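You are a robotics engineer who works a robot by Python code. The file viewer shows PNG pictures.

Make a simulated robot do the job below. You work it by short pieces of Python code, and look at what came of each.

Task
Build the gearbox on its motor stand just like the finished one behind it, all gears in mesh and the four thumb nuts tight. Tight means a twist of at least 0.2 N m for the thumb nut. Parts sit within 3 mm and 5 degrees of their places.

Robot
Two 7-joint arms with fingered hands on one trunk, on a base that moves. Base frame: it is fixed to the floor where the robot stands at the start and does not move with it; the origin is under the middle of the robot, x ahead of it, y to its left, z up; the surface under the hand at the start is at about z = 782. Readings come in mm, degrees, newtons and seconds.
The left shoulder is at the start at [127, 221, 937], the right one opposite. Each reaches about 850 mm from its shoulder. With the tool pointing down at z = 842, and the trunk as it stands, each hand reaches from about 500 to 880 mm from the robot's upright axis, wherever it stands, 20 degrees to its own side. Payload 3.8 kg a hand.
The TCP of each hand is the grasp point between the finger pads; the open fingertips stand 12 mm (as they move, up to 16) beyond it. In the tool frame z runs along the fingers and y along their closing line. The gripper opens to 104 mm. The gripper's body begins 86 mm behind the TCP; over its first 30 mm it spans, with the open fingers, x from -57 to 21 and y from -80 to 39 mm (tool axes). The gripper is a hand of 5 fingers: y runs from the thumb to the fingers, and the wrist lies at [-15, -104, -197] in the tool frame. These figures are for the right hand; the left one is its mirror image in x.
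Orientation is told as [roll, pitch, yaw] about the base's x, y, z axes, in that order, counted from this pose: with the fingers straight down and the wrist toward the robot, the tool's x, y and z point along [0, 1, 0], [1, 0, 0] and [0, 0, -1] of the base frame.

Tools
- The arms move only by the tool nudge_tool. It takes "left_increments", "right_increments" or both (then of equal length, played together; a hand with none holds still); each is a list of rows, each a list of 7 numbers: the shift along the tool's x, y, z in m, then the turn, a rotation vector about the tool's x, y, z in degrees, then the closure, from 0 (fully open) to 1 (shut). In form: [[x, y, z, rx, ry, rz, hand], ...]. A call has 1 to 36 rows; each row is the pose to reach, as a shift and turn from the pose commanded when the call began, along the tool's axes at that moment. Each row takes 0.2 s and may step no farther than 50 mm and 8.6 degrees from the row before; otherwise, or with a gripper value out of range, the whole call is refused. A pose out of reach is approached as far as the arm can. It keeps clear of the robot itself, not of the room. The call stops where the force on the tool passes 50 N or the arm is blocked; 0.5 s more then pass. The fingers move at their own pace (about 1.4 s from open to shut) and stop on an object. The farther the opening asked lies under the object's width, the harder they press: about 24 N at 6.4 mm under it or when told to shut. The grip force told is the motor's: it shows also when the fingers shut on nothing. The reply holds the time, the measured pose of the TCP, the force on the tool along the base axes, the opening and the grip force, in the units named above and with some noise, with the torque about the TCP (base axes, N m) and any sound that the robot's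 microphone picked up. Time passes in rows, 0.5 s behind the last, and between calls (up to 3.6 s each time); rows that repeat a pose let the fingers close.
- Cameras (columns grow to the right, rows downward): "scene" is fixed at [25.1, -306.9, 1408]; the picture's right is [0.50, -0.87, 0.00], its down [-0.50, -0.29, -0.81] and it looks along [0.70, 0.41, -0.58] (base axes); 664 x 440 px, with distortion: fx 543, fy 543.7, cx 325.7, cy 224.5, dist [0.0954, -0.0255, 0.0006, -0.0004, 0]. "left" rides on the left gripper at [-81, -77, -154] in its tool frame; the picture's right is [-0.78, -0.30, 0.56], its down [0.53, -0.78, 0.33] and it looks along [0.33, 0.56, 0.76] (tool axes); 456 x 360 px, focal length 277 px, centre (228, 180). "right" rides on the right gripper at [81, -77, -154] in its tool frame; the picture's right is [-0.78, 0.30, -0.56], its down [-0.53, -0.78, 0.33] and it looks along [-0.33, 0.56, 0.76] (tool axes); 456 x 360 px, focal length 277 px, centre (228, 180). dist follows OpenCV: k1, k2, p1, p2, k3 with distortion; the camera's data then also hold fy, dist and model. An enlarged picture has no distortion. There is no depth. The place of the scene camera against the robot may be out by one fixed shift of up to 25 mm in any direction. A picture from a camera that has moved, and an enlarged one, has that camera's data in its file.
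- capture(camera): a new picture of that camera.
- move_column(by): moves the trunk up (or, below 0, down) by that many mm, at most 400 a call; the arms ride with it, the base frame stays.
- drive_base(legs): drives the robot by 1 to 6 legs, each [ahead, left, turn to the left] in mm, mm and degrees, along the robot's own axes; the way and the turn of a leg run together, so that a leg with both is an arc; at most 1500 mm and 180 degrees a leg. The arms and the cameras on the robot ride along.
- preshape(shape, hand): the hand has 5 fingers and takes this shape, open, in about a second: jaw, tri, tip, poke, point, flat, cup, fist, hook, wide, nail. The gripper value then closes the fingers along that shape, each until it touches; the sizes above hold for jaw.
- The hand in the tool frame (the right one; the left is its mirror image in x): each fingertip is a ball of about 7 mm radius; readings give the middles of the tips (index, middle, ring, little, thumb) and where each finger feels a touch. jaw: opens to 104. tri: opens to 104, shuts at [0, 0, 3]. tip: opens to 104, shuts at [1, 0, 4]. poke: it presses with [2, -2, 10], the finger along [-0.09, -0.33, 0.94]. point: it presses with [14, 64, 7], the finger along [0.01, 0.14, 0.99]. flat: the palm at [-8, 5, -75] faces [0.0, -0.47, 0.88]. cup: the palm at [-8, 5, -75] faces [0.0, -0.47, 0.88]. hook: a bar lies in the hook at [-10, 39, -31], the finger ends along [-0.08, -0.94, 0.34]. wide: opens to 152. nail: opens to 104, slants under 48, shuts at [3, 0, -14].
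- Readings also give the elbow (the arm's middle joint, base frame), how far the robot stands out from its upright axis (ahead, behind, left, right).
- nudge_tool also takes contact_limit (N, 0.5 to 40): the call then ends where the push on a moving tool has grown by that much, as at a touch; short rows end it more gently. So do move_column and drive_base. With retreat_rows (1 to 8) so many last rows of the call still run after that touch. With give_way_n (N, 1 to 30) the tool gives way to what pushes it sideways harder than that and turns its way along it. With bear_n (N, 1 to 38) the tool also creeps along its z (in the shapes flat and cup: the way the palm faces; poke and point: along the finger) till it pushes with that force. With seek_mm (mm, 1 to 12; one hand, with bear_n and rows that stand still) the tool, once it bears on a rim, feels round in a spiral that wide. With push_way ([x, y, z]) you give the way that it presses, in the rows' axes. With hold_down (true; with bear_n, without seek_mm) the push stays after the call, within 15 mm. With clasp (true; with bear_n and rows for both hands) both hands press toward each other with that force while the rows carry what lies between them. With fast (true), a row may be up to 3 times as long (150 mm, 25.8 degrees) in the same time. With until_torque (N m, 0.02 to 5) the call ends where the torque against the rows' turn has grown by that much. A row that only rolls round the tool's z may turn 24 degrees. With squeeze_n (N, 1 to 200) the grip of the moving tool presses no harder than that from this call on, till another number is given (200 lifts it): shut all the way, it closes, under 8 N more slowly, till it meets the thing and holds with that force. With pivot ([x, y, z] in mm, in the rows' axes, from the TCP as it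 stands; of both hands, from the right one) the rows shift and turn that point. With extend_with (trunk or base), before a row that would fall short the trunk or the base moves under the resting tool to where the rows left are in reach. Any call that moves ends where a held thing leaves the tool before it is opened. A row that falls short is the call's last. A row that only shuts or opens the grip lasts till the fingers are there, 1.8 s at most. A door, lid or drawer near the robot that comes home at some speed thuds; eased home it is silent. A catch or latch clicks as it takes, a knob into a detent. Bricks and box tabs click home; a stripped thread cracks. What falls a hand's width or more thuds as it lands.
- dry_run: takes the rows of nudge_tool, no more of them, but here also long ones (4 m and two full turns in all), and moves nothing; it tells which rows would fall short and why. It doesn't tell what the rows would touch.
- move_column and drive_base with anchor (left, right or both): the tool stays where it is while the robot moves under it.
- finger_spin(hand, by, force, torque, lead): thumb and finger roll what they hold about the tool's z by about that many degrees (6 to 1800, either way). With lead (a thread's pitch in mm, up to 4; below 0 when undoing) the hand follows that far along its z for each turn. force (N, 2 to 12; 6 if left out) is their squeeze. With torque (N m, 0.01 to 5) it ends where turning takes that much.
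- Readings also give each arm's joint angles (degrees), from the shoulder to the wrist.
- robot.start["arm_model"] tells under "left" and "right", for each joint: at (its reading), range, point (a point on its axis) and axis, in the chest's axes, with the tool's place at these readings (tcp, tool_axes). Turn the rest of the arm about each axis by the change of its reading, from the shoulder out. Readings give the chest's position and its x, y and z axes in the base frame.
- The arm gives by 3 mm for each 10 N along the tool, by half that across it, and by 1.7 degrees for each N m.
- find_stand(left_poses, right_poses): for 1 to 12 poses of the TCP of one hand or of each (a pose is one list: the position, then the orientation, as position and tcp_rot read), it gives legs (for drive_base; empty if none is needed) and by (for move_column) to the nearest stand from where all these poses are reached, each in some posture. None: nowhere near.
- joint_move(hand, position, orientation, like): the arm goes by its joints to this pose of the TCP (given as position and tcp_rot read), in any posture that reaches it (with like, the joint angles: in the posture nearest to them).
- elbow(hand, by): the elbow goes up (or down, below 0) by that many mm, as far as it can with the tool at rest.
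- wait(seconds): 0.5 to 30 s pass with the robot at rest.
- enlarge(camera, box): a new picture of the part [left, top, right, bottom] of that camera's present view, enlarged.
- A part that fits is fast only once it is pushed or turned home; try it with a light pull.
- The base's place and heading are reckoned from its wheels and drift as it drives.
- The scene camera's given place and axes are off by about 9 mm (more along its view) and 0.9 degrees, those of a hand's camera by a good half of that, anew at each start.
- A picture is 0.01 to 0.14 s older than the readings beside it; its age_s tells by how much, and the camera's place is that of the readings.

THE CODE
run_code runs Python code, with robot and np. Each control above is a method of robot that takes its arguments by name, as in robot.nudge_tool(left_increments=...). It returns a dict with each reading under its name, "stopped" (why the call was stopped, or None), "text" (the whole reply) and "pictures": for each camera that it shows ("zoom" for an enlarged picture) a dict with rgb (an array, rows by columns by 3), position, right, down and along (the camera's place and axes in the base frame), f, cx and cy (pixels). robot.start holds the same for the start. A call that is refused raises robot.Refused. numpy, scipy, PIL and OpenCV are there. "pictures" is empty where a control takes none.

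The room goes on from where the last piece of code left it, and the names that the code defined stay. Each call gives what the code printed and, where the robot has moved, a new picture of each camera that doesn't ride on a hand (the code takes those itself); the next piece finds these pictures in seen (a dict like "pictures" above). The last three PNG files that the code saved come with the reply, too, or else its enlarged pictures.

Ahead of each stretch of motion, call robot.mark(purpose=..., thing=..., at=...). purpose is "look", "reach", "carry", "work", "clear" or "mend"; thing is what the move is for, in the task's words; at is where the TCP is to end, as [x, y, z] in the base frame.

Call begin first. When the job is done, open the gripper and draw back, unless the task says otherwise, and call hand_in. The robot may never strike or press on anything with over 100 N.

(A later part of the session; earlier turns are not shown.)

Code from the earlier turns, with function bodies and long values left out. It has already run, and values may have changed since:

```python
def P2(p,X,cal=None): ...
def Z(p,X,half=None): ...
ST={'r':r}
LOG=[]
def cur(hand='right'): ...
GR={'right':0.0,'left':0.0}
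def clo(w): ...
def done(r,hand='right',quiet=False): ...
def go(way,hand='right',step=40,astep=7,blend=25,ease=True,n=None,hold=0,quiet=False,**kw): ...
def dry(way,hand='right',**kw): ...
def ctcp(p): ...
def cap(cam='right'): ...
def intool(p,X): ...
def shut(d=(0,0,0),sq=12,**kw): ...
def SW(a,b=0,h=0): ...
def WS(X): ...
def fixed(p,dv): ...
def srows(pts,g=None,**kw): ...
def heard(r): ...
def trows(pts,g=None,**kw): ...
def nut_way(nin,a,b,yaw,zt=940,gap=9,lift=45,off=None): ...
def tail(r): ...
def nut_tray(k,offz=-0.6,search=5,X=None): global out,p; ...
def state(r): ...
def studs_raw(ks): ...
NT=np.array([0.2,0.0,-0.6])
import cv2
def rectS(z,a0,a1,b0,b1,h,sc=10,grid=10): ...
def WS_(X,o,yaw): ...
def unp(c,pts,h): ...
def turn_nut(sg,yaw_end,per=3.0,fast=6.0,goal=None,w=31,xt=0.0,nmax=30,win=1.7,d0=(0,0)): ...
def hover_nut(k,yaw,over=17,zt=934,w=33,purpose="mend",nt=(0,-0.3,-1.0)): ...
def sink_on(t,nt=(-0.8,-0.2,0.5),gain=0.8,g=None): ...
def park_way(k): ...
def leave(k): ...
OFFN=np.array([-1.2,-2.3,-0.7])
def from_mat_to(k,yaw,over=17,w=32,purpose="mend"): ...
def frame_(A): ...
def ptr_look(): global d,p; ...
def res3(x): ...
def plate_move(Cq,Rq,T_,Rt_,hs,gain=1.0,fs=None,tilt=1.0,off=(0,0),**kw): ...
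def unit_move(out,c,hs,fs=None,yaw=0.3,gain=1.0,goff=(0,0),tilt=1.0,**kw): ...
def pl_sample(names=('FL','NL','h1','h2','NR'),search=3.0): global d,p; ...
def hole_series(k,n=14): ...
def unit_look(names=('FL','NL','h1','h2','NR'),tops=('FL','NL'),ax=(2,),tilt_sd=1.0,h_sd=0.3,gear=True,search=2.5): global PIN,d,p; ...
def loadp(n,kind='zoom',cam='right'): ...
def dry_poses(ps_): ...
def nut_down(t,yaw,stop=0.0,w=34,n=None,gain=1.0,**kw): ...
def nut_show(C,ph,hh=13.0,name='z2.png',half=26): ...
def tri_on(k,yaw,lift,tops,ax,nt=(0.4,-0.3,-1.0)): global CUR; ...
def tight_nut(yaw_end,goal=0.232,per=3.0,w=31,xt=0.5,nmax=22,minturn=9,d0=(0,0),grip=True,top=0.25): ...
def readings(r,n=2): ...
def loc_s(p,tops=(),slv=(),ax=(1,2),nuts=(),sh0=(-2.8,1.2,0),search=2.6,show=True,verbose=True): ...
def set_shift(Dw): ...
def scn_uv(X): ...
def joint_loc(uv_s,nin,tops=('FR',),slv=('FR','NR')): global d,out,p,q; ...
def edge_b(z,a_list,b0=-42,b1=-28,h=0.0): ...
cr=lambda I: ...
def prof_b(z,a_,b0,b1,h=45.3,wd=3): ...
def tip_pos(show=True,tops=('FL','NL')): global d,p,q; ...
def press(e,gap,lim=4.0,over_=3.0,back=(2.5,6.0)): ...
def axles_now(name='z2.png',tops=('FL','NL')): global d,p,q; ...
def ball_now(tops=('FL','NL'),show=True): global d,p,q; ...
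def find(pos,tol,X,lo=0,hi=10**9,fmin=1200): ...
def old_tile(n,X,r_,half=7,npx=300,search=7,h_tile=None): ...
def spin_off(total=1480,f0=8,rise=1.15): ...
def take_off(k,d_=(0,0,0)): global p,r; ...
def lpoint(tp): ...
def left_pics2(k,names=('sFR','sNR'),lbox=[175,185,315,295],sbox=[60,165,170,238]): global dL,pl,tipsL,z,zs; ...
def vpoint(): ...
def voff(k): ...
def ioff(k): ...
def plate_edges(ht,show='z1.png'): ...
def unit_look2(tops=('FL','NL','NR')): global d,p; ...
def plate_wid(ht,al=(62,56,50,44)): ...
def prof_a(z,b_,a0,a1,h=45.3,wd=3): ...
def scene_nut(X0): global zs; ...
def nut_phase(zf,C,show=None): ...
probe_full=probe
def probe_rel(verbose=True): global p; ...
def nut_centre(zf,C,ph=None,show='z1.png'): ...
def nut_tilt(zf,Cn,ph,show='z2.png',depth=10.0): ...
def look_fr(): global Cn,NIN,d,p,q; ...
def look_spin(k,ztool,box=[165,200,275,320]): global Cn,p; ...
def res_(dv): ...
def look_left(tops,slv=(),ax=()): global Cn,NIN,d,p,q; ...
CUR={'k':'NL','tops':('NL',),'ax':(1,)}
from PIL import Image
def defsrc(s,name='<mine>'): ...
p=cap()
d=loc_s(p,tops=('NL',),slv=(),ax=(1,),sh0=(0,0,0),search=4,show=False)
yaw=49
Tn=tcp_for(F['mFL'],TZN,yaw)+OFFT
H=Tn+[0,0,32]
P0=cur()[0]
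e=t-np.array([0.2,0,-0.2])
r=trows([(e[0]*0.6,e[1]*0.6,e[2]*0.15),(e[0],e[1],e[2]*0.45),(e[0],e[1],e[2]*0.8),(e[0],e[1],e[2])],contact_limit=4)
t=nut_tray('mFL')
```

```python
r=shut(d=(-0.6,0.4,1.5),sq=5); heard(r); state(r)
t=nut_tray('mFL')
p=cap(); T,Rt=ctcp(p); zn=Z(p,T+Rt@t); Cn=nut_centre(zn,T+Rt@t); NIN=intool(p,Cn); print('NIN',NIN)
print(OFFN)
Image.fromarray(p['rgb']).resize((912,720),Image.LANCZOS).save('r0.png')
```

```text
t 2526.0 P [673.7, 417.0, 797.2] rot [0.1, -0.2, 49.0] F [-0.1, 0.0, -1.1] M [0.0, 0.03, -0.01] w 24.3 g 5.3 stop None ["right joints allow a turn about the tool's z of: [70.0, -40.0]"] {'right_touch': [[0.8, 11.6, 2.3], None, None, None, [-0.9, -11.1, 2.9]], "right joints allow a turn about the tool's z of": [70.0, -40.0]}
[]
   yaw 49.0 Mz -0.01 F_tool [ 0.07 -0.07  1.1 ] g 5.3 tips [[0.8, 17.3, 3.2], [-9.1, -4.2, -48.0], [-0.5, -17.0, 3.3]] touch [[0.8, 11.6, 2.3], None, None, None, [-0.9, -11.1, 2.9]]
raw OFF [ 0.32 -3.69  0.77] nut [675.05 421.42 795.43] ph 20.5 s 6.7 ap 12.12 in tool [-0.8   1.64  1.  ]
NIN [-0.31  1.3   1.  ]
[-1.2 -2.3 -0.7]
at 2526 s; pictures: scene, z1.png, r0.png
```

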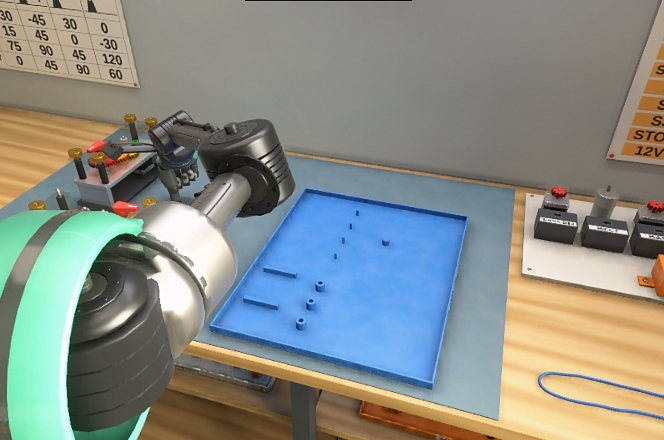

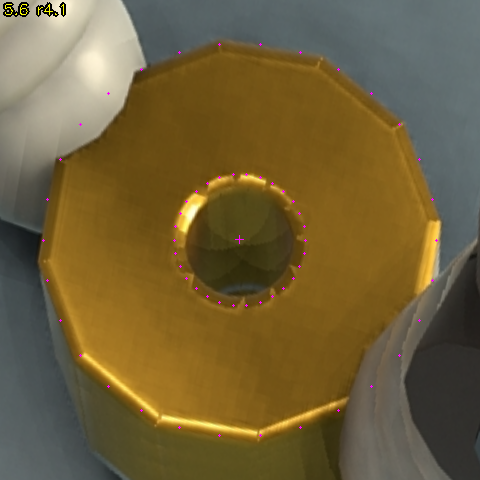

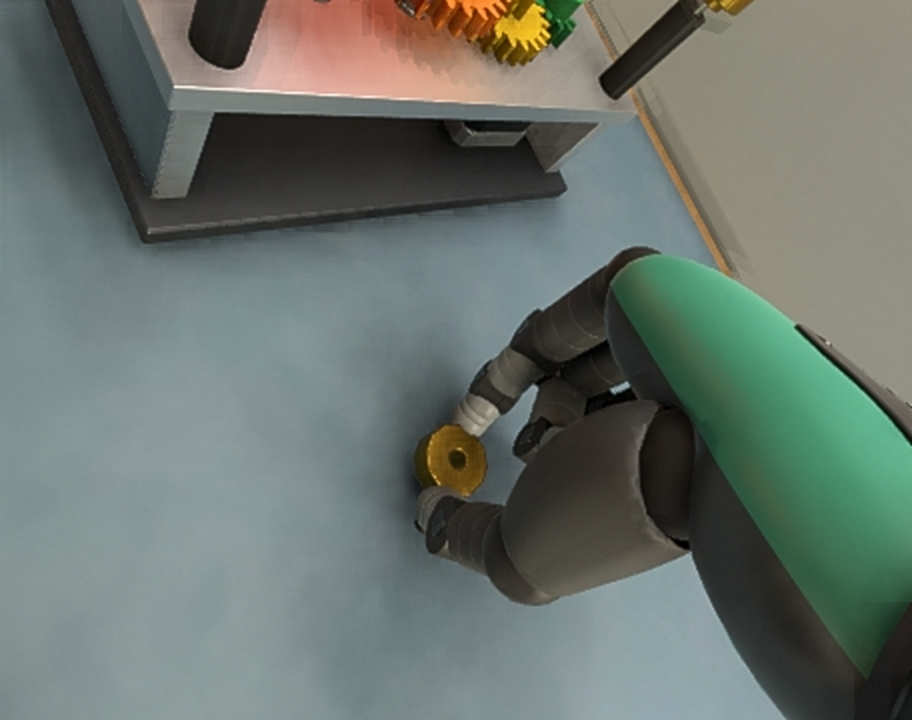

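```python
cam_t=np.array([81,-77,-154.]); NIN=cam_t+(NIN-cam_t)*((-0.5+154)/(NIN[2]+154)); print(NIN)
Tn,way=nut_way(NIN,85,26,55,zt=944,gap=15,lift=60); print(Tn,way)
way[1]=([610,445,935],[0,0,53])
dry(way)
robot.mark(purpose="carry",thing="far-left thumb nut",at=[float(x) for x in Tn])
r=go(way,step=36); heard(r); state(r)
zs=look_left(tops=('NL',),ax=(1,))
Image.fromarray(p['rgb']).resize((912,720),Image.LANCZOS).save('r0.png')
```

```text
[ 0.48  0.54 -0.5 ]
[488.54 489.02 929.79] [(array([673.7, 417. , 857.2]), None), (array([590.38, 449.41, 944.  ]), [0, 0, 55]), ([np.float64(488.5380513692418), np.float64(489.02075111359204), 946], [0, 0, 55]), (array([488.54, 489.02, 929.79]), [0, 0, 55])]
every row is in reach
right fingertips at the last pose, as now bent (base frame): [[499.0, 503.0, 925.0], [494.0, 481.0, 976.0], [506.0, 470.0, 985.0], [514.0, 462.0, 991.0], [479.0, 476.0, 926.0]]
t 2528.7 P [487.2, 489.0, 927.6] rot [0.3, 0.3, 55.1] F [0.0, 0.2, -0.4] M [-0.02, 0.02, -0.01] w 22.9 g 4.8 stop None ["right joints allow a turn about the tool's z of: [90.0, -90.0]"] {'right_touch': [[1.6, 12.1, 2.7], None, None, None, [-0.7, -11.3, 2.9]], "right joints allow a turn about the tool's z of": [90.0, -90.0]}
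[]
   yaw 55.1 Mz -0.01 F_tool [0.11 0.17 0.4 ] g 4.8 tips [[0.8, 17.3, 3.2], [-7.7, -3.3, -56.7], [-0.5, -17.0, 3.3]] touch [[1.6, 12.1, 2.7], None, None, None, [-0.7, -11.3, 2.9]]
locate [-0.01  0.05  0.02  1.62 -0.86 -0.18] {'topNL': 0.02, 'ax1': 0.15}
TCP [86.03 25.87 83.46] nut [86.91 26.28 83.96] in tool [ 0.42  0.87 -0.5 ] OFF [-2.04 -3.99 -1.5 ]
at 2529 s; pictures: scene, z1.png, z2.png, r0.png
```

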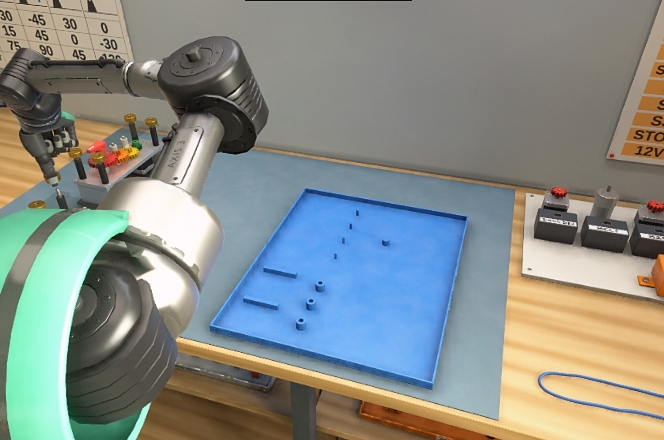

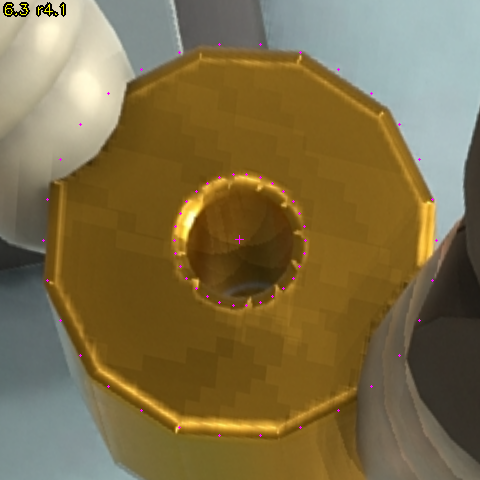

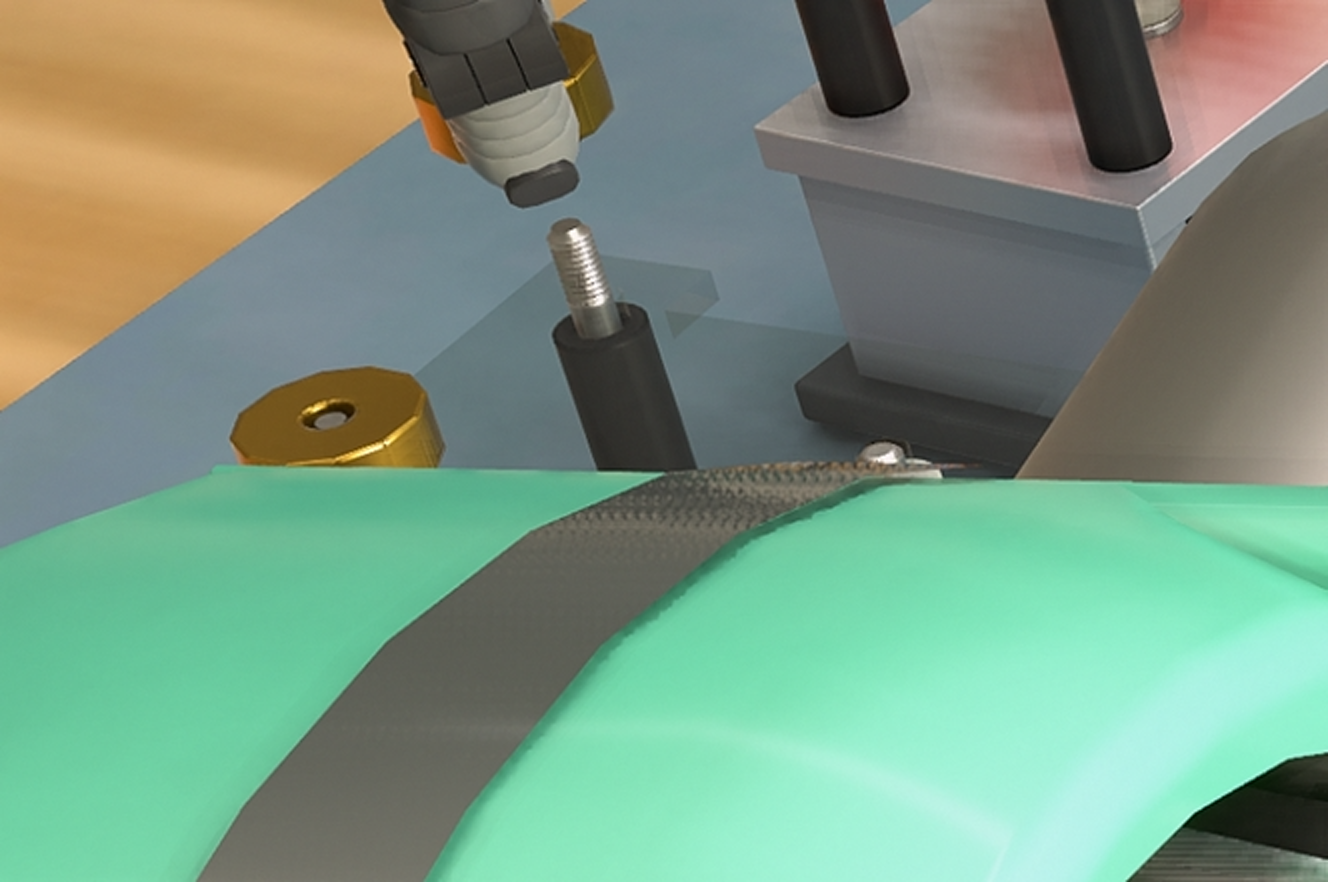

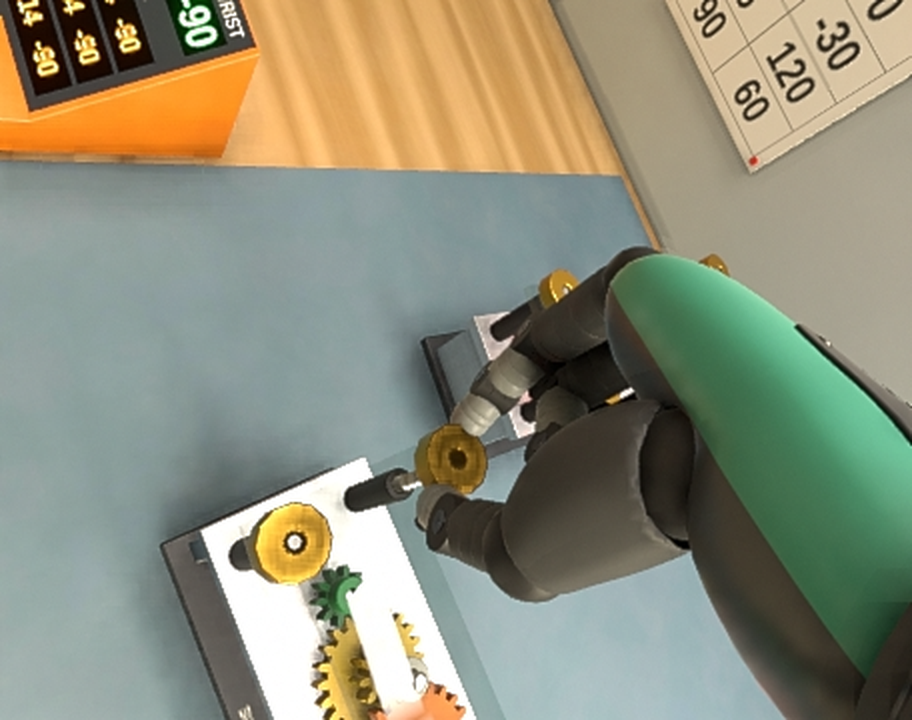

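```python
zz=fixed(Z(p,SW(85,26,52),half=40),d)
im=cv2.resize(zz['rgb'],None,fx=2,fy=2,interpolation=cv2.INTER_CUBIC)
for h_,r_ in ((57.35,2.0),(56.35,3.0),(45.3,3.0),(40.3,6.0)):
    for an in np.radians(np.arange(0,360,20)):
        uv=P2(zz,SW(85+r_*np.cos(an),26+r_*np.sin(an),h_))*2+0.5; cv2.circle(im,(int(round(uv[0])),int(round(uv[1]))),2,(255,0,255),-1)
Image.fromarray(im).save('z1.png')
```

```text
at 2529 s; pictures: z1.png
```

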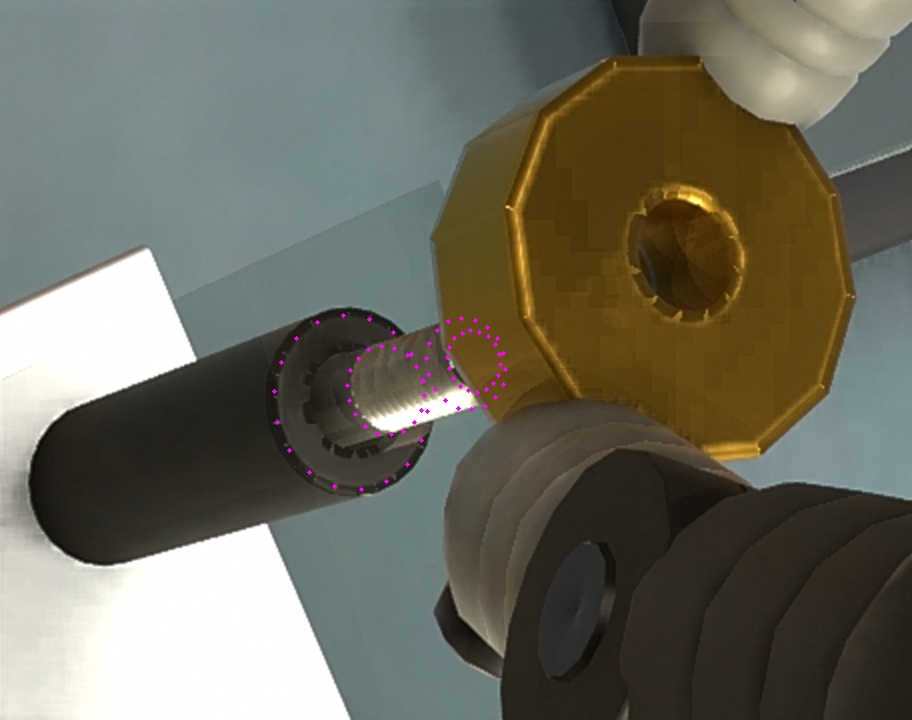

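```python
e=np.array([85,26,73.9])-WS(Cn); print(e)
r=srows([(e[0]*0.5,e[1]*0.5,e[2]*0.2),(e[0]*0.85,e[1]*0.85,e[2]*0.6),(e[0]*0.85,e[1]*0.85,e[2]*0.9),(e[0]*0.85,e[1]*0.85,e[2])],contact_limit=2.2); heard(r)
zs=look_left(tops=('NL',),slv=('FL',),ax=(1,))
```

```text
[ -1.91  -0.28 -10.06]
t 2529.8 P [487.6, 487.8, 918.7] rot [0.3, 0.3, 55.0] F [-0.3, -1.2, -0.6] M [0.01, 0.01, 0.02] w 22.9 g 5.4 stop None ["right joints allow a turn about the tool's z of: [90.0, -90.0]"] {'right_touch': [[0.9, 12.2, 2.9], None, None, None, [-0.6, -10.5, 2.8]], "right joints allow a turn about the tool's z of": [90.0, -90.0]}
[]
locate [ 0.07  0.03 -0.01  1.44 -0.84  0.95] {'topNL': 0.02, 'slvFL': 0.25, 'ax1': 0.09}
TCP [83.99 25.99 74.67] nut [84.91 26.29 75.17] in tool [ 0.52  0.81 -0.5 ] OFF [-2.33 -3.27 -1.61]
at 2530 s; pictures: scene, loc.png, z1.png, z2.png
```

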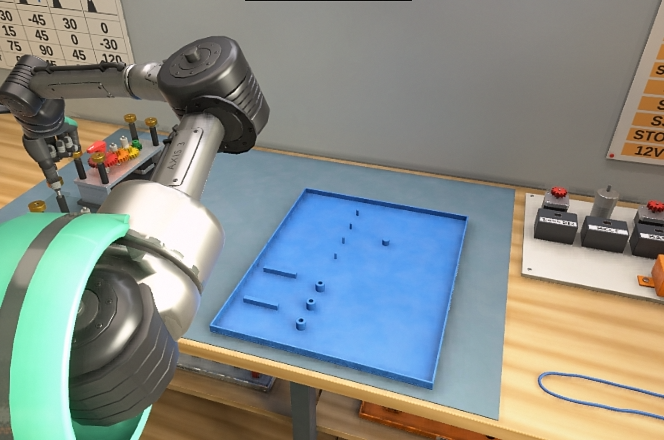

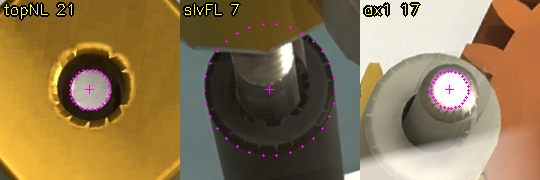

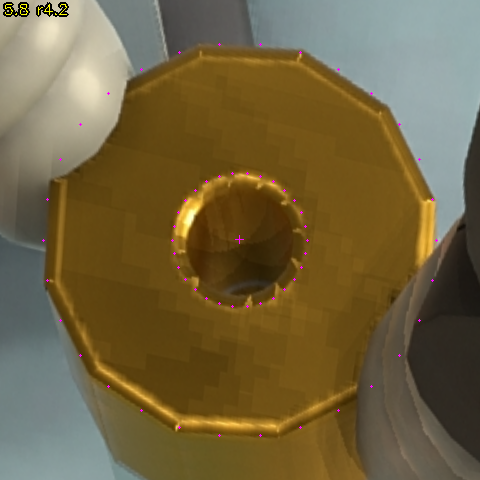

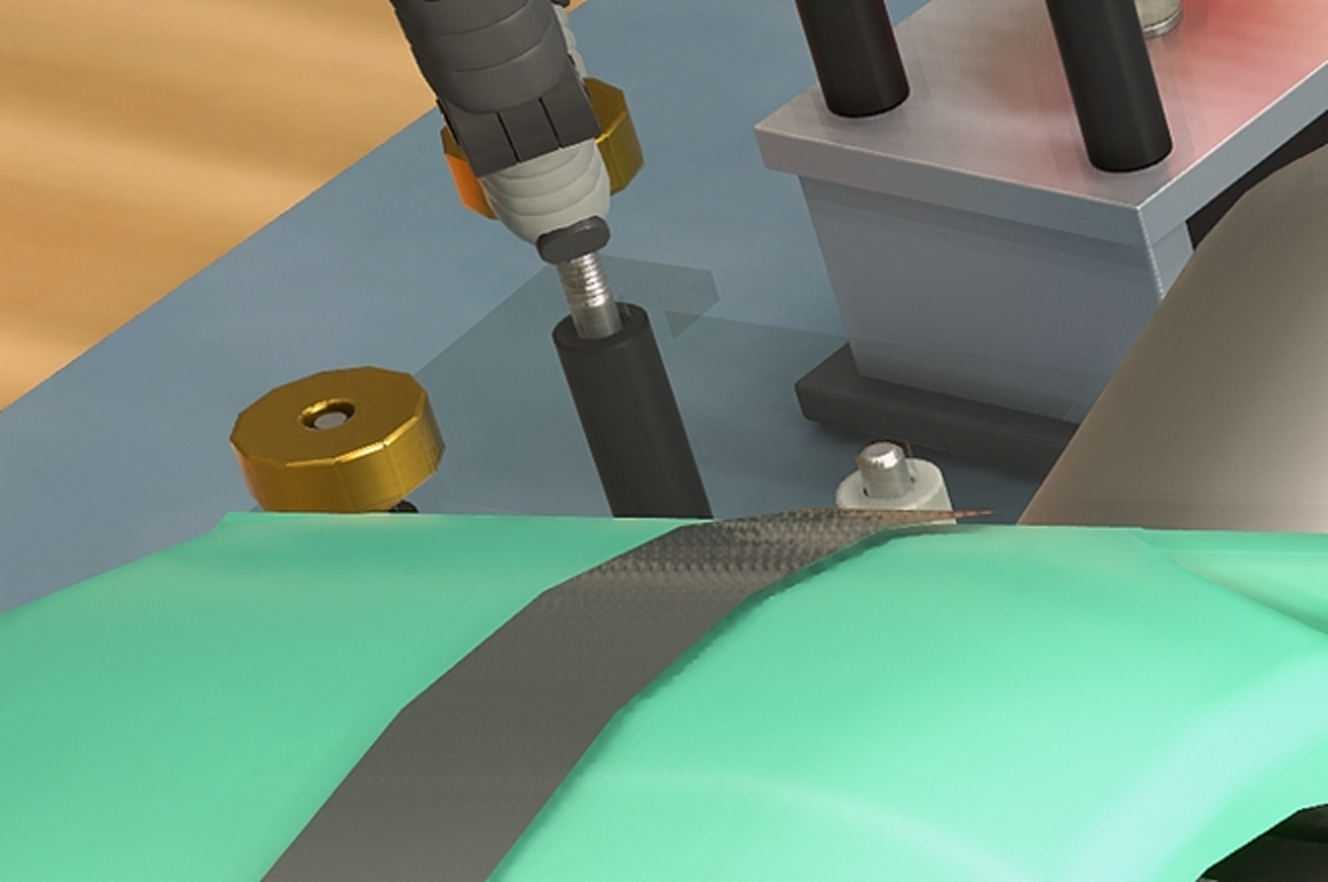

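```python
r=srows([(0,-0.1,-x) for x in (2,4,6,8,9.5,11,12.2,13.2,14.0)],contact_limit=2.2); heard(r); state(r)
zs=look_left(tops=('NL',),slv=(),ax=(1,))
```

```text
t 2532.0 P [488.8, 489.3, 907.3] rot [0.3, 0.3, 55.1] F [0.0, -1.5, -0.7] M [0.04, 0.01, 0.01] w 23.6 g 5.0 stop stopped in row 8 (right hand): the force on the tool changed by as much as was asked; the commanded pose now lies on the row's line, as far along as the tool got ["right joints allow a turn about the tool's z of: [90.0, -90.0]", "stopped in row 8 (right hand): the force on the tool changed by as much as was asked; the commanded pose now lies on the row's line, as far along as the tool got"] {'right_touch': [[1.0, 11.7, 3.3], None, None, None, [-1.4, -11.6, 2.0]], "right joints allow a turn about the tool's z of": [90.0, -90.0]}
['stopped in row 8 (right hand): the force on the tool changed by as much as was asked; the ']
   yaw 55.1 Mz 0.01 F_tool [-0.86 -1.23  0.7 ] g 5.0 tips [[0.8, 17.3, 3.2], [-7.7, -3.3, -56.7], [-0.8, -17.5, 1.8]] touch [[1.0, 11.7, 3.3], None, None, None, [-1.4, -11.6, 2.0]]
locate [ 0.01  0.05 -0.02  1.65 -0.79 -0.19] {'topNL': 0.01, 'ax1': 0.09}
TCP [84.27 26.08 62.23] nut [84.92 25.99 62.72] in tool [ 0.56  0.34 -0.5 ] OFF [-1.14 -2.06 -0.57]
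at 2532 s; pictures: scene, loc.png, z1.png, z2.png
```

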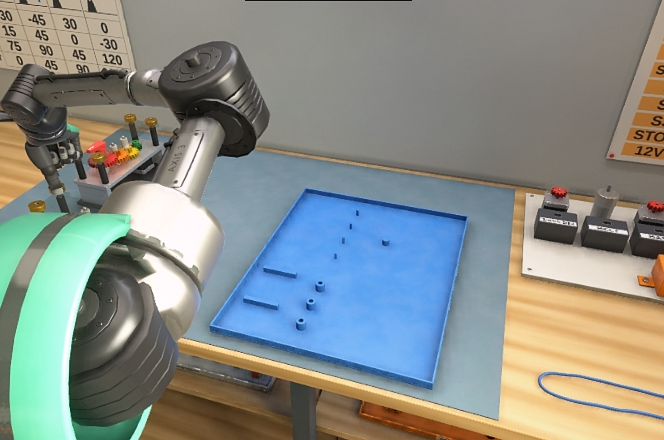

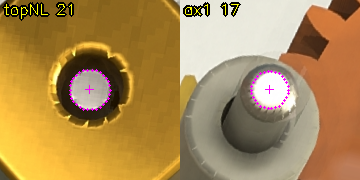

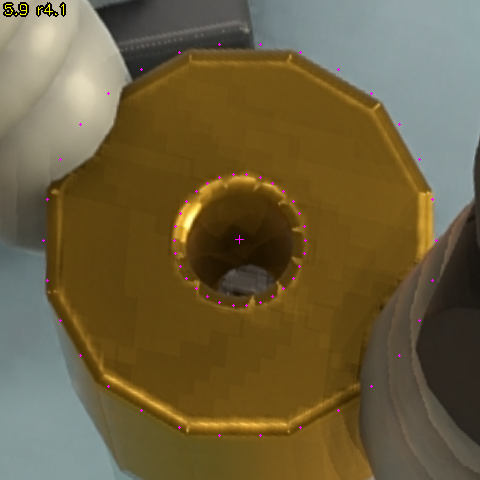

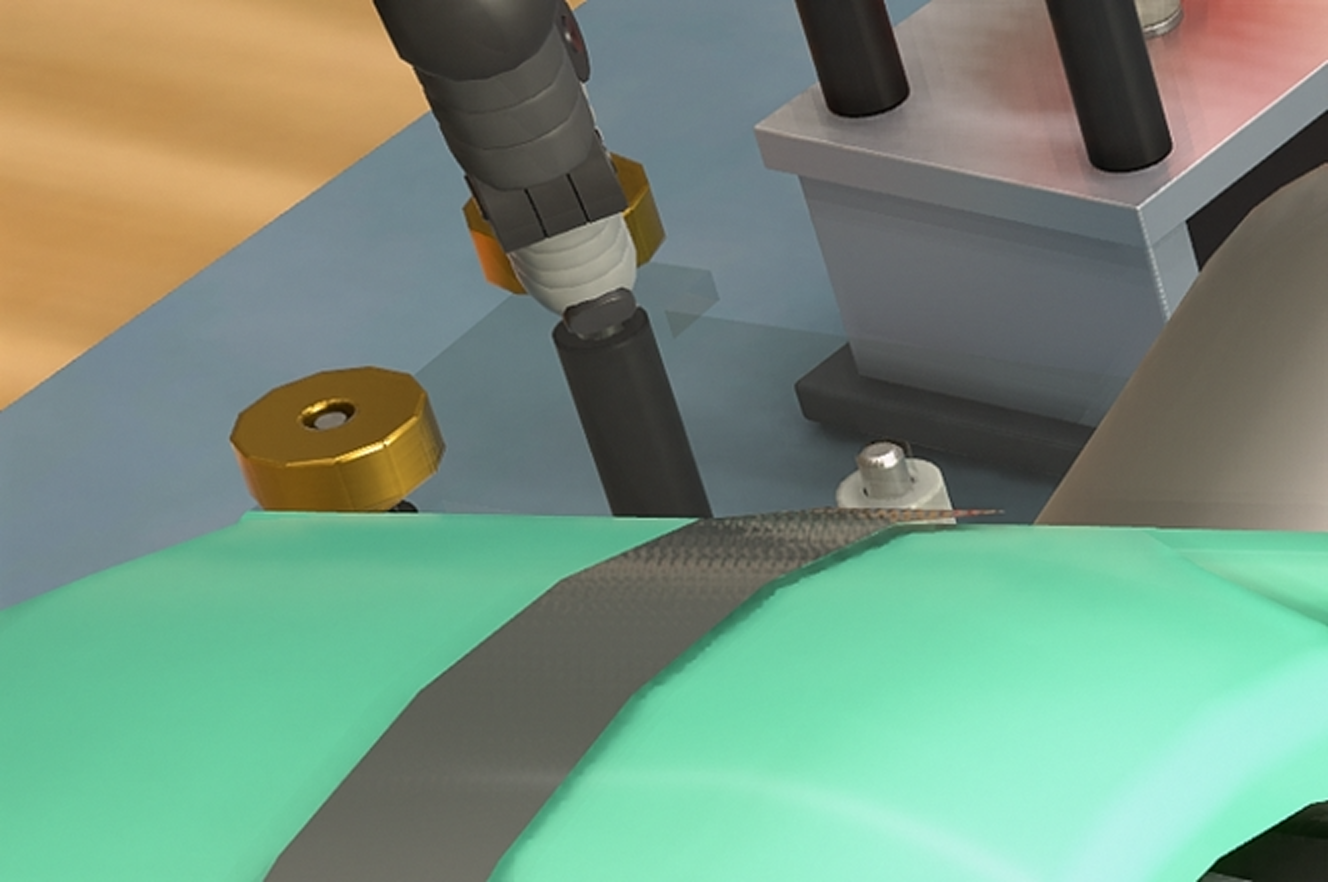

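```python
for i,l in enumerate(LOG):
    if l.get('clock',0)>2200 and ('roll' in l['text'] or 'stroke' in l['text']):
        pv=LOG[i-1]
        print(pv['clock'],pv['right_position'],pv['right_tcp_rot'],'->',l['clock'],l['right_position'],l['right_tcp_rot'],l['right_gripper_width'],l['right_force'])
        print('   ',[x[:260] for x in l['text'].split('\n') if not x.startswith(('left_','right_','chest','stands','robot x','trunk','clock','right joints'))])
```

```text
2187.9 [486.0, 314.0, 905.3] [0.3, 0.1, 135.3] -> 2200.6 [486.6, 313.1, 905.2] [0.3, 0.1, 135.3] 26.0 [0.3, 0.2, 0.5]
    ['fingers rolled: 204.0', 'strokes: 6']
2200.6 [486.6, 313.1, 905.2] [0.3, 0.1, 135.3] -> 2248.7 [486.5, 312.7, 904.8] [0.3, 0.1, 135.4] 27.1 [-0.9, -0.1, -0.5]
    ['fingers rolled: 991.0', 'strokes: 23', 'stopped: it turns too hard, or the strokes slip, at about 0.15 N m']
2249.2 [486.6, 311.9, 901.8] [0.3, 0.1, 135.3] -> 2256.2 [486.8, 311.5, 901.7] [0.3, 0.1, 135.3] 27.9 [0.3, 0.3, -1.0]
    ['fingers rolled: 58.0', 'strokes: 2', 'stopped: it turns too hard, or the strokes slip, at about 0.18 N m']
2308.5 [533.9, 327.2, 906.1] [0.0, -0.2, -99.8] -> 2319.3 [535.1, 328.6, 906.2] [0.0, -0.2, -99.8] 29.8 [-0.4, 0.1, 1.3]
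    ['fingers rolled: 198.0', 'strokes: 5']
2320.1 [533.8, 326.7, 905.6] [0.0, -0.1, -99.8] -> 2366.1 [535.5, 326.6, 903.7] [0.0, -0.2, -99.8] 28.0 [-0.8, 0.4, 0.4]
    ['fingers rolled: 962.0', 'strokes: 22', 'stopped: it turns too hard, or the strokes slip, at about 0.17 N m']
2366.1 [535.5, 326.6, 903.7] [0.0, -0.2, -99.8] -> 2373.1 [535.4, 326.7, 903.7] [0.0, -0.2, -99.8] 34.7 [-0.3, 0.5, 0.4]
    ['fingers rolled: 63.0', 'strokes: 2', 'stopped: it turns too hard, or the strokes slip, at about 0.12 N m']
2417.6 [438.2, 472.9, 904.6] [-0.1, 0.1, 20.4] -> 2432.2 [438.0, 472.5, 904.7] [-0.1, 0.1, 20.4] 24.2 [-0.9, 0.4, -0.4]
    ['fingers rolled: 202.0', 'strokes: 6']
2432.2 [438.0, 472.5, 904.7] [-0.1, 0.1, 20.4] -> 2478.0 [438.0, 472.8, 904.4] [0.0, 0.1, 20.4] 26.5 [-0.2, 0.2, -0.8]
    ['fingers rolled: 932.0', 'strokes: 22', 'stopped: it turns too hard, or the strokes slip, at about 0.14 N m']
at 2532 s; pictures: none, as the robot has not moved
```

```python
robot.mark(purpose="work",thing="screw on far-left thumb nut",at=[float(x) for x in cur()[0]-[0,0,2.8]])
r=done(robot.finger_spin(hand='right',by=200,force=6,lead=0.9)); GR['right']=clo(r['right_gripper_width']); tail(r)
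zs=look_left(tops=('NL',),slv=(),ax=(1,))
```

```text
t 2544.7 P [489.0, 489.5, 907.6] rot [0.3, 0.3, 55.1] F [0.2, -0.6, -0.3] M [-0.02, 0.02, -0.02] w 26.6 g 0.0 stop None ['fingers rolled: 201.0', 'strokes: 6'] {}
['fingers rolled: 201.0', 'strokes: 6']
locate [ 0.    0.05  0.    1.73 -0.85 -0.14] {'topNL': 0.01, 'ax1': 0.09}
TCP [84.44 26.42 62.53] nut [85.09 25.27 63.03] in tool [ 1.23 -0.48 -0.49] OFF [-1.21 -2.12 -0.57]
at 2545 s; pictures: scene, loc.png, z1.png, z2.png
```

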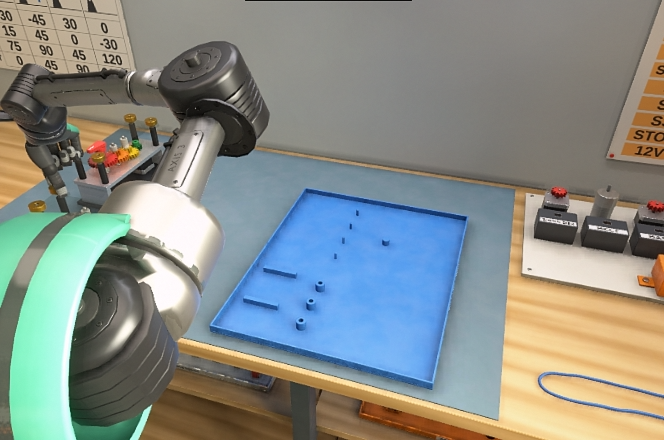

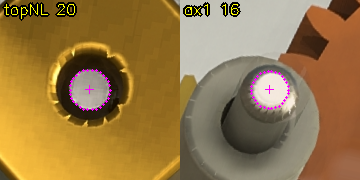

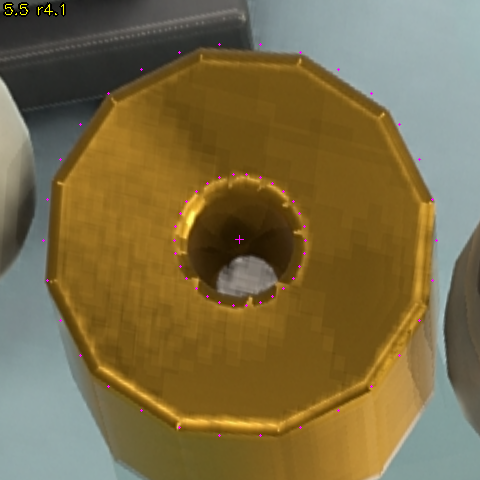

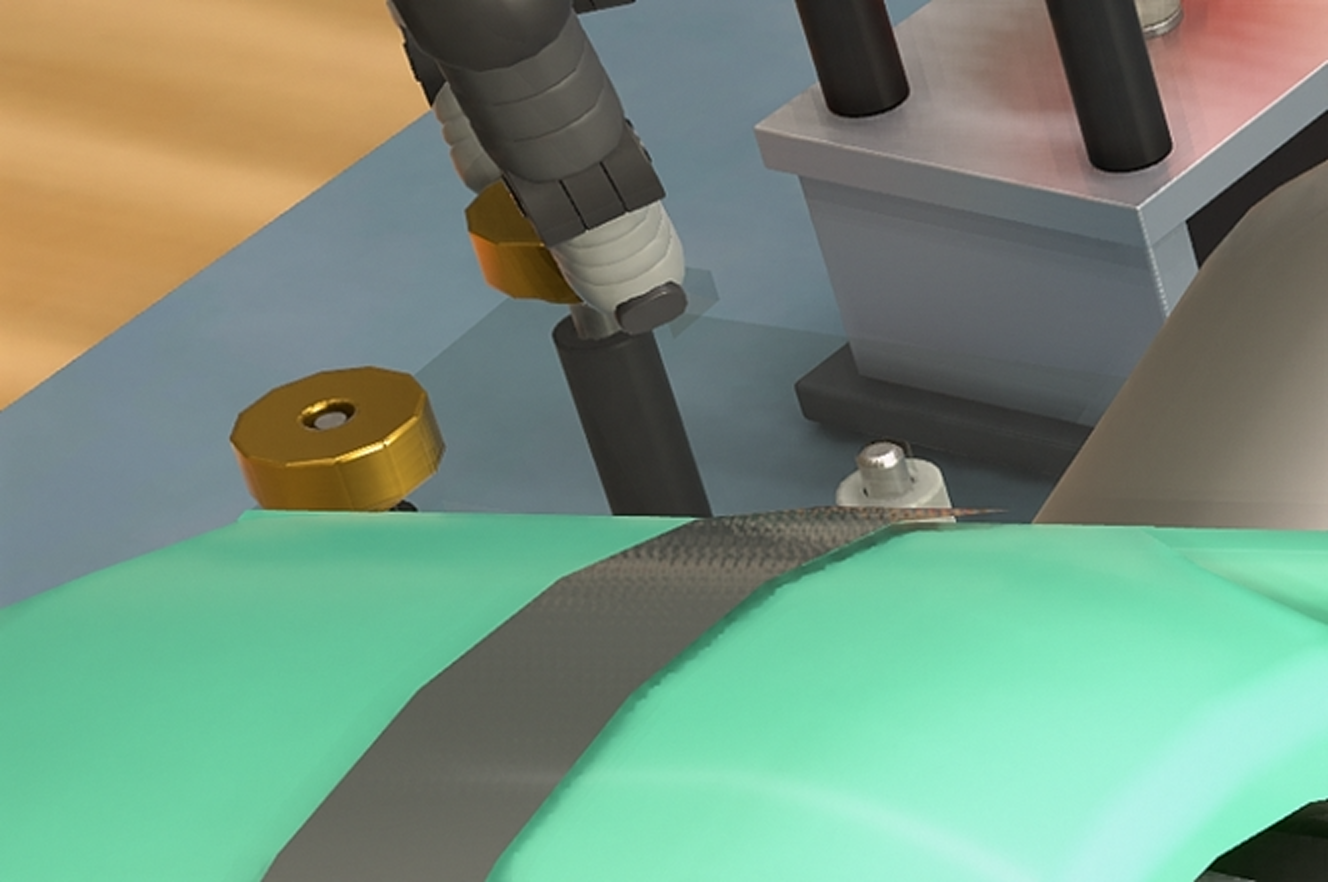

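```python
r=done(robot.finger_spin(hand='right',by=1100,force=6,lead=1.25)); GR['right']=clo(r['right_gripper_width']); tail(r)
NIN=np.array([0.8,0.2,1.0])
zs=look_left(tops=('NL','FL'),slv=(),ax=(1,))
```

```text
t 2590.7 P [487.6, 487.3, 902.9] rot [0.3, 0.3, 55.1] F [0.4, -0.9, 0.1] M [-0.02, -0.04, 0.03] w 28.8 g 0.0 stop it turns too hard, or the strokes slip, at about 0.15 N m ['fingers rolled: 937.0', 'strokes: 22', 'stopped: it turns too hard, or the strokes slip, at about 0.15 N m'] {'right_mean force': [-0.55, -1.45, 0.18]}
['fingers rolled: 937.0', 'strokes: 22', 'stopped: it turns too hard, or the strokes slip, at about 0.15 N m']
locate [-0.08  0.02  0.02  0.52 -0.58  1.18] {'topNL': 0.07, 'topFL': 0.06, 'ax1': 0.3}
TCP [84.5  26.02 58.45] nut [84.88 26.67 57.46] in tool [-0.12  0.76  0.99] OFF [-2.21 -4.26 -1.19]
at 2591 s; pictures: scene, loc.png, z1.png, z2.png
```

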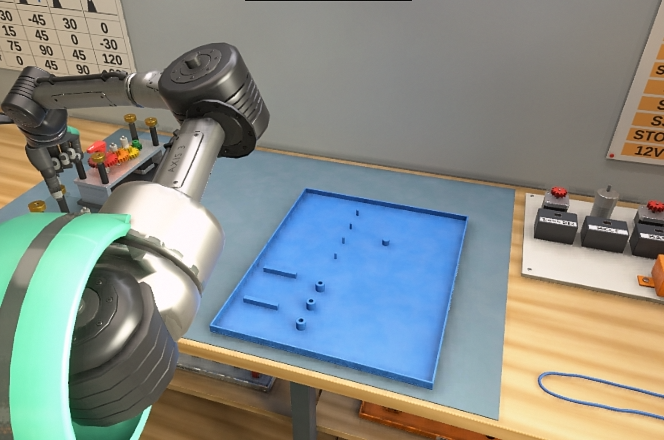

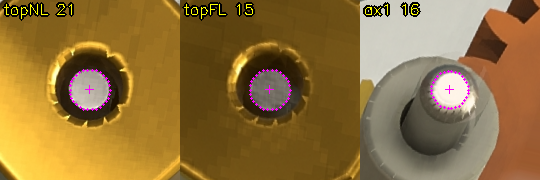

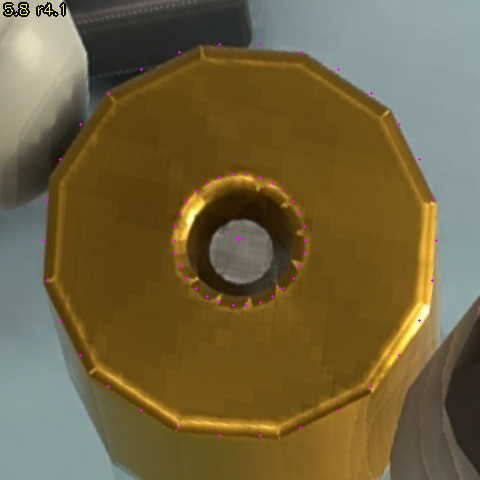

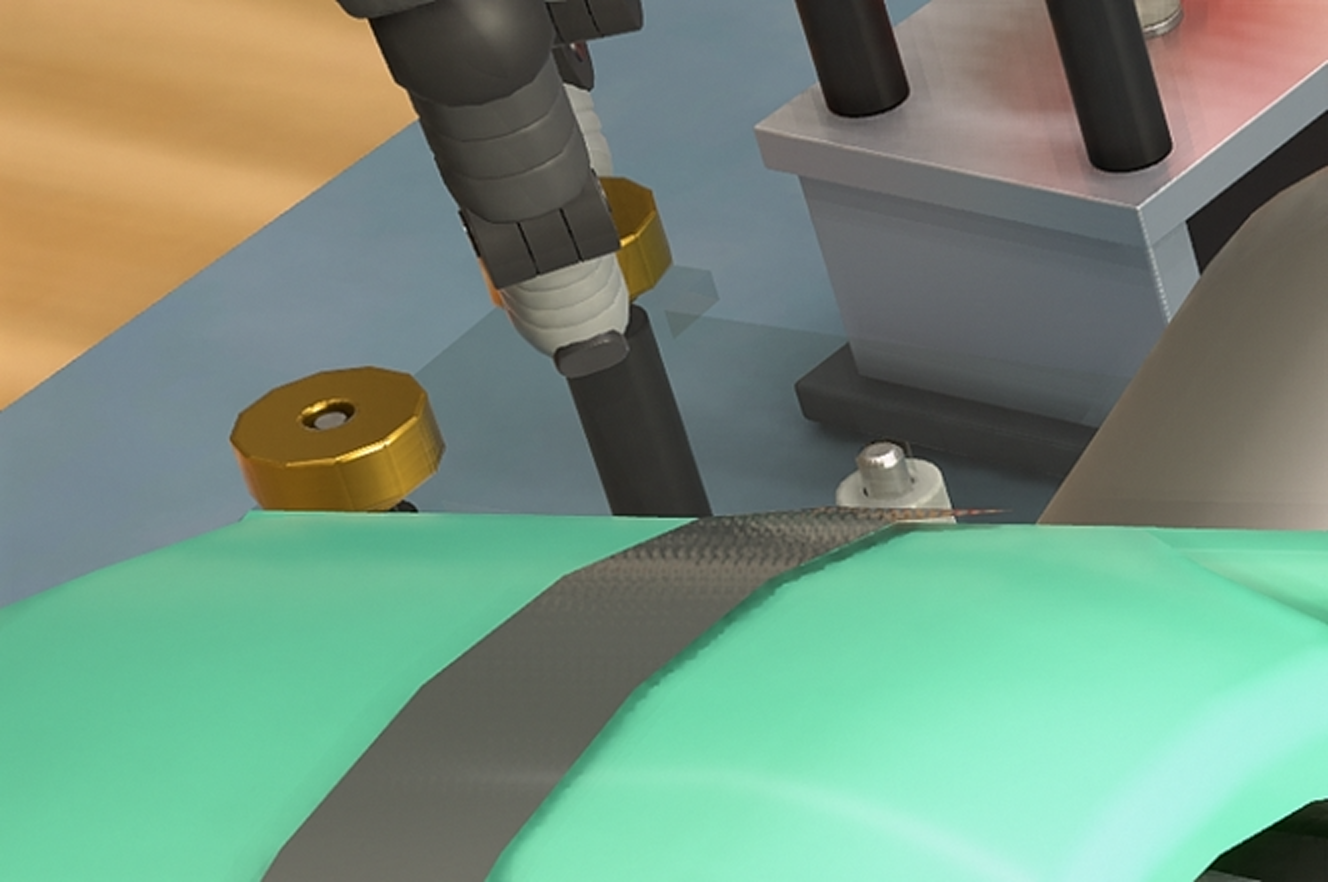

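```python
CUR.update(k='FL',tops=('NL','FL'),ax=(1,)); probe=probe_full
t,ph=probe()
print([ (l['clock'],x) for l in LOG if l.get('clock',0)>2100 for x in l['text'].split('\n') if 'heard' in x])
print(ST['r']['right_joint angles'], ST['r']['right_fingertips'])
```

```text
stud in tool [0.38 0.4  1.1 ] s 15 ph 26.32 (0.75) OFF [-2.22 -4.26 -1.19]
[(2118.3, 'heard: snap'), (2128.4, 'heard: pop'), (2139.1, 'heard: snap'), (2146.9, 'heard: snap')]
[118.7, 13.1, -108.4, 85.6, 78.3, -51.6, 53.9] [[-0.4, 21.1, 3.4], [-8.1, -2.9, -49.7], [-24.5, -6.4, -56.8], [-37.0, -6.9, -63.7], [0.7, -21.1, 3.0]]
at 2591 s; pictures: z1.png
```

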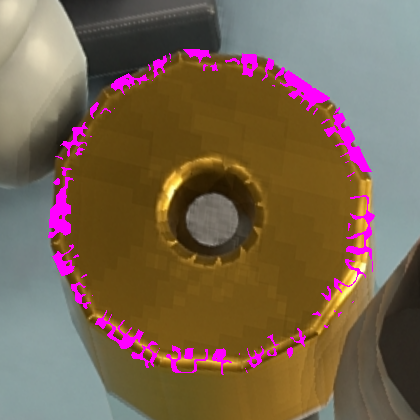

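```python
P0=cur()[0]
robot.mark(purpose="reach",thing="far-left thumb nut, three-finger grip",at=[float(x) for x in P0])
r=go([(P0+[0,0,6],None,clo(32)),(P0+[0,0,14],64,clo(34))],n=4,blend=3); heard(r)
r=done(robot.preshape(shape='tri',hand='right')); GR['right']=0.0; heard(r)
r=trows([(0,0,0,clo(33))]); heard(r)
t,ph=probe()
Image.fromarray(p['rgb']).resize((912,720),Image.LANCZOS).save('r0.png')
```

```text
t 2591.8 P [488.8, 488.6, 918.1] rot [-0.2, -0.3, 63.8] F [-0.1, -0.1, 0.2] M [0.01, -0.01, -0.02] w 33.5 g 0.2 stop None ["right joints allow a turn about the tool's z of: [100.0, -80.0]"] {"right joints allow a turn about the tool's z of": [100.0, -80.0]}
[]
t 2592.7 P [488.7, 488.6, 918.0] rot [-0.2, -0.3, 63.8] F [-0.9, 0.4, 0.2] M [-0.01, 0.01, 0.0] w 96.3 g 0.1 stop None [] {}
[]
t 2594.5 P [488.7, 488.6, 918.0] rot [-0.2, -0.3, 63.8] F [-0.8, -0.3, 0.2] M [0.02, -0.01, 0.0] w 32.1 g 0.0 stop None ["right joints allow a turn about the tool's z of: [100.0, -80.0]"] {'right_mean force': [-0.07, 0.14, -0.14], "right joints allow a turn about the tool's z of": [100.0, -80.0]}
['right_mean force: [-0.07, 0.14, -0.14]']
   stud in tool [ 1.2   0.47 15.31] s 18 ph 26.43 (0.78) OFF [-1.79 -2.55 -0.3 ]
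at 2595 s; pictures: scene, z1.png, r0.png
```

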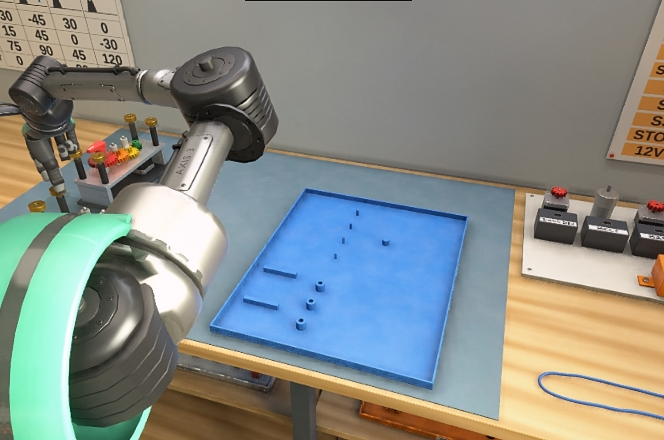

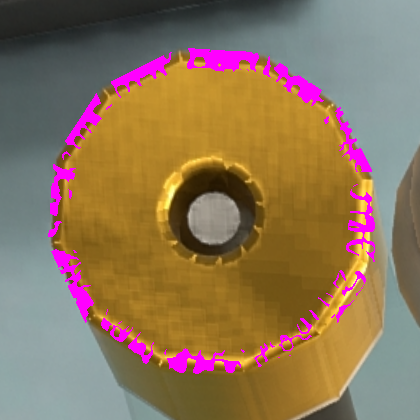

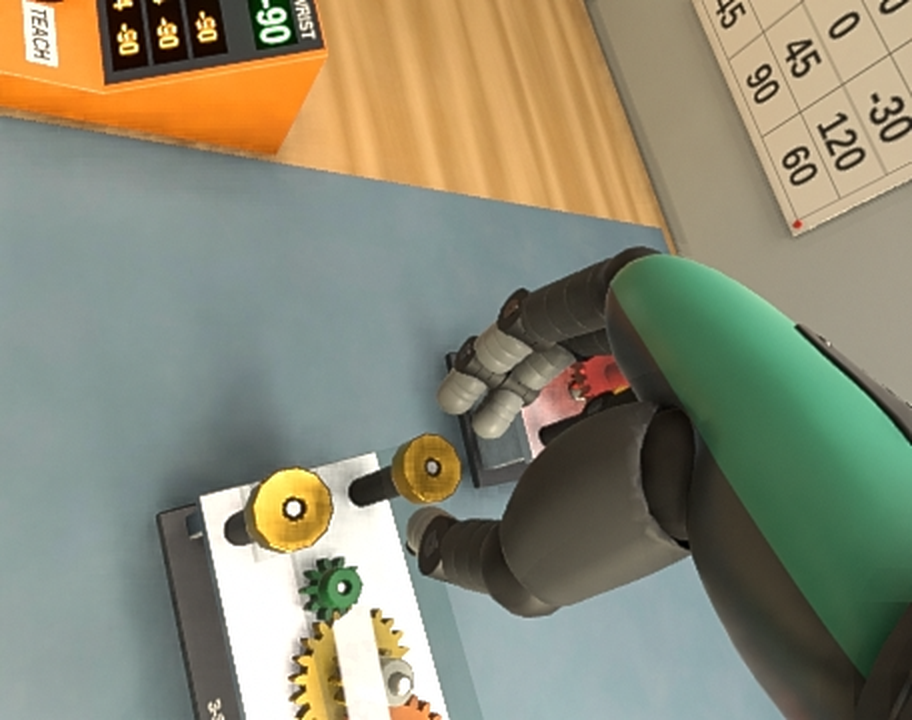

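```python
r=sink_on(t,nt=(0.4,-0.3,1.6),gain=0.6,g=clo(30)); heard(r)
t,ph=probe(); print(WS(ctcp(fixed(p,d))[0]))
```

```text
t 2595.8 P [489.2, 488.4, 904.6] rot [-0.2, -0.3, 63.8] F [-0.1, 0.6, -0.1] M [0.0, -0.03, 0.04] w 30.4 g 0.1 stop None ["right joints allow a turn about the tool's z of: [100.0, -80.0]"] {"right joints allow a turn about the tool's z of": [100.0, -80.0]}
[]
   stud in tool [-0.06 -0.53  1.99] s 14 ph 26.28 (0.78) OFF [-0.64 -4.17 -0.38]
[85.46 26.32 59.34]
at 2596 s; pictures: scene, z1.png
```

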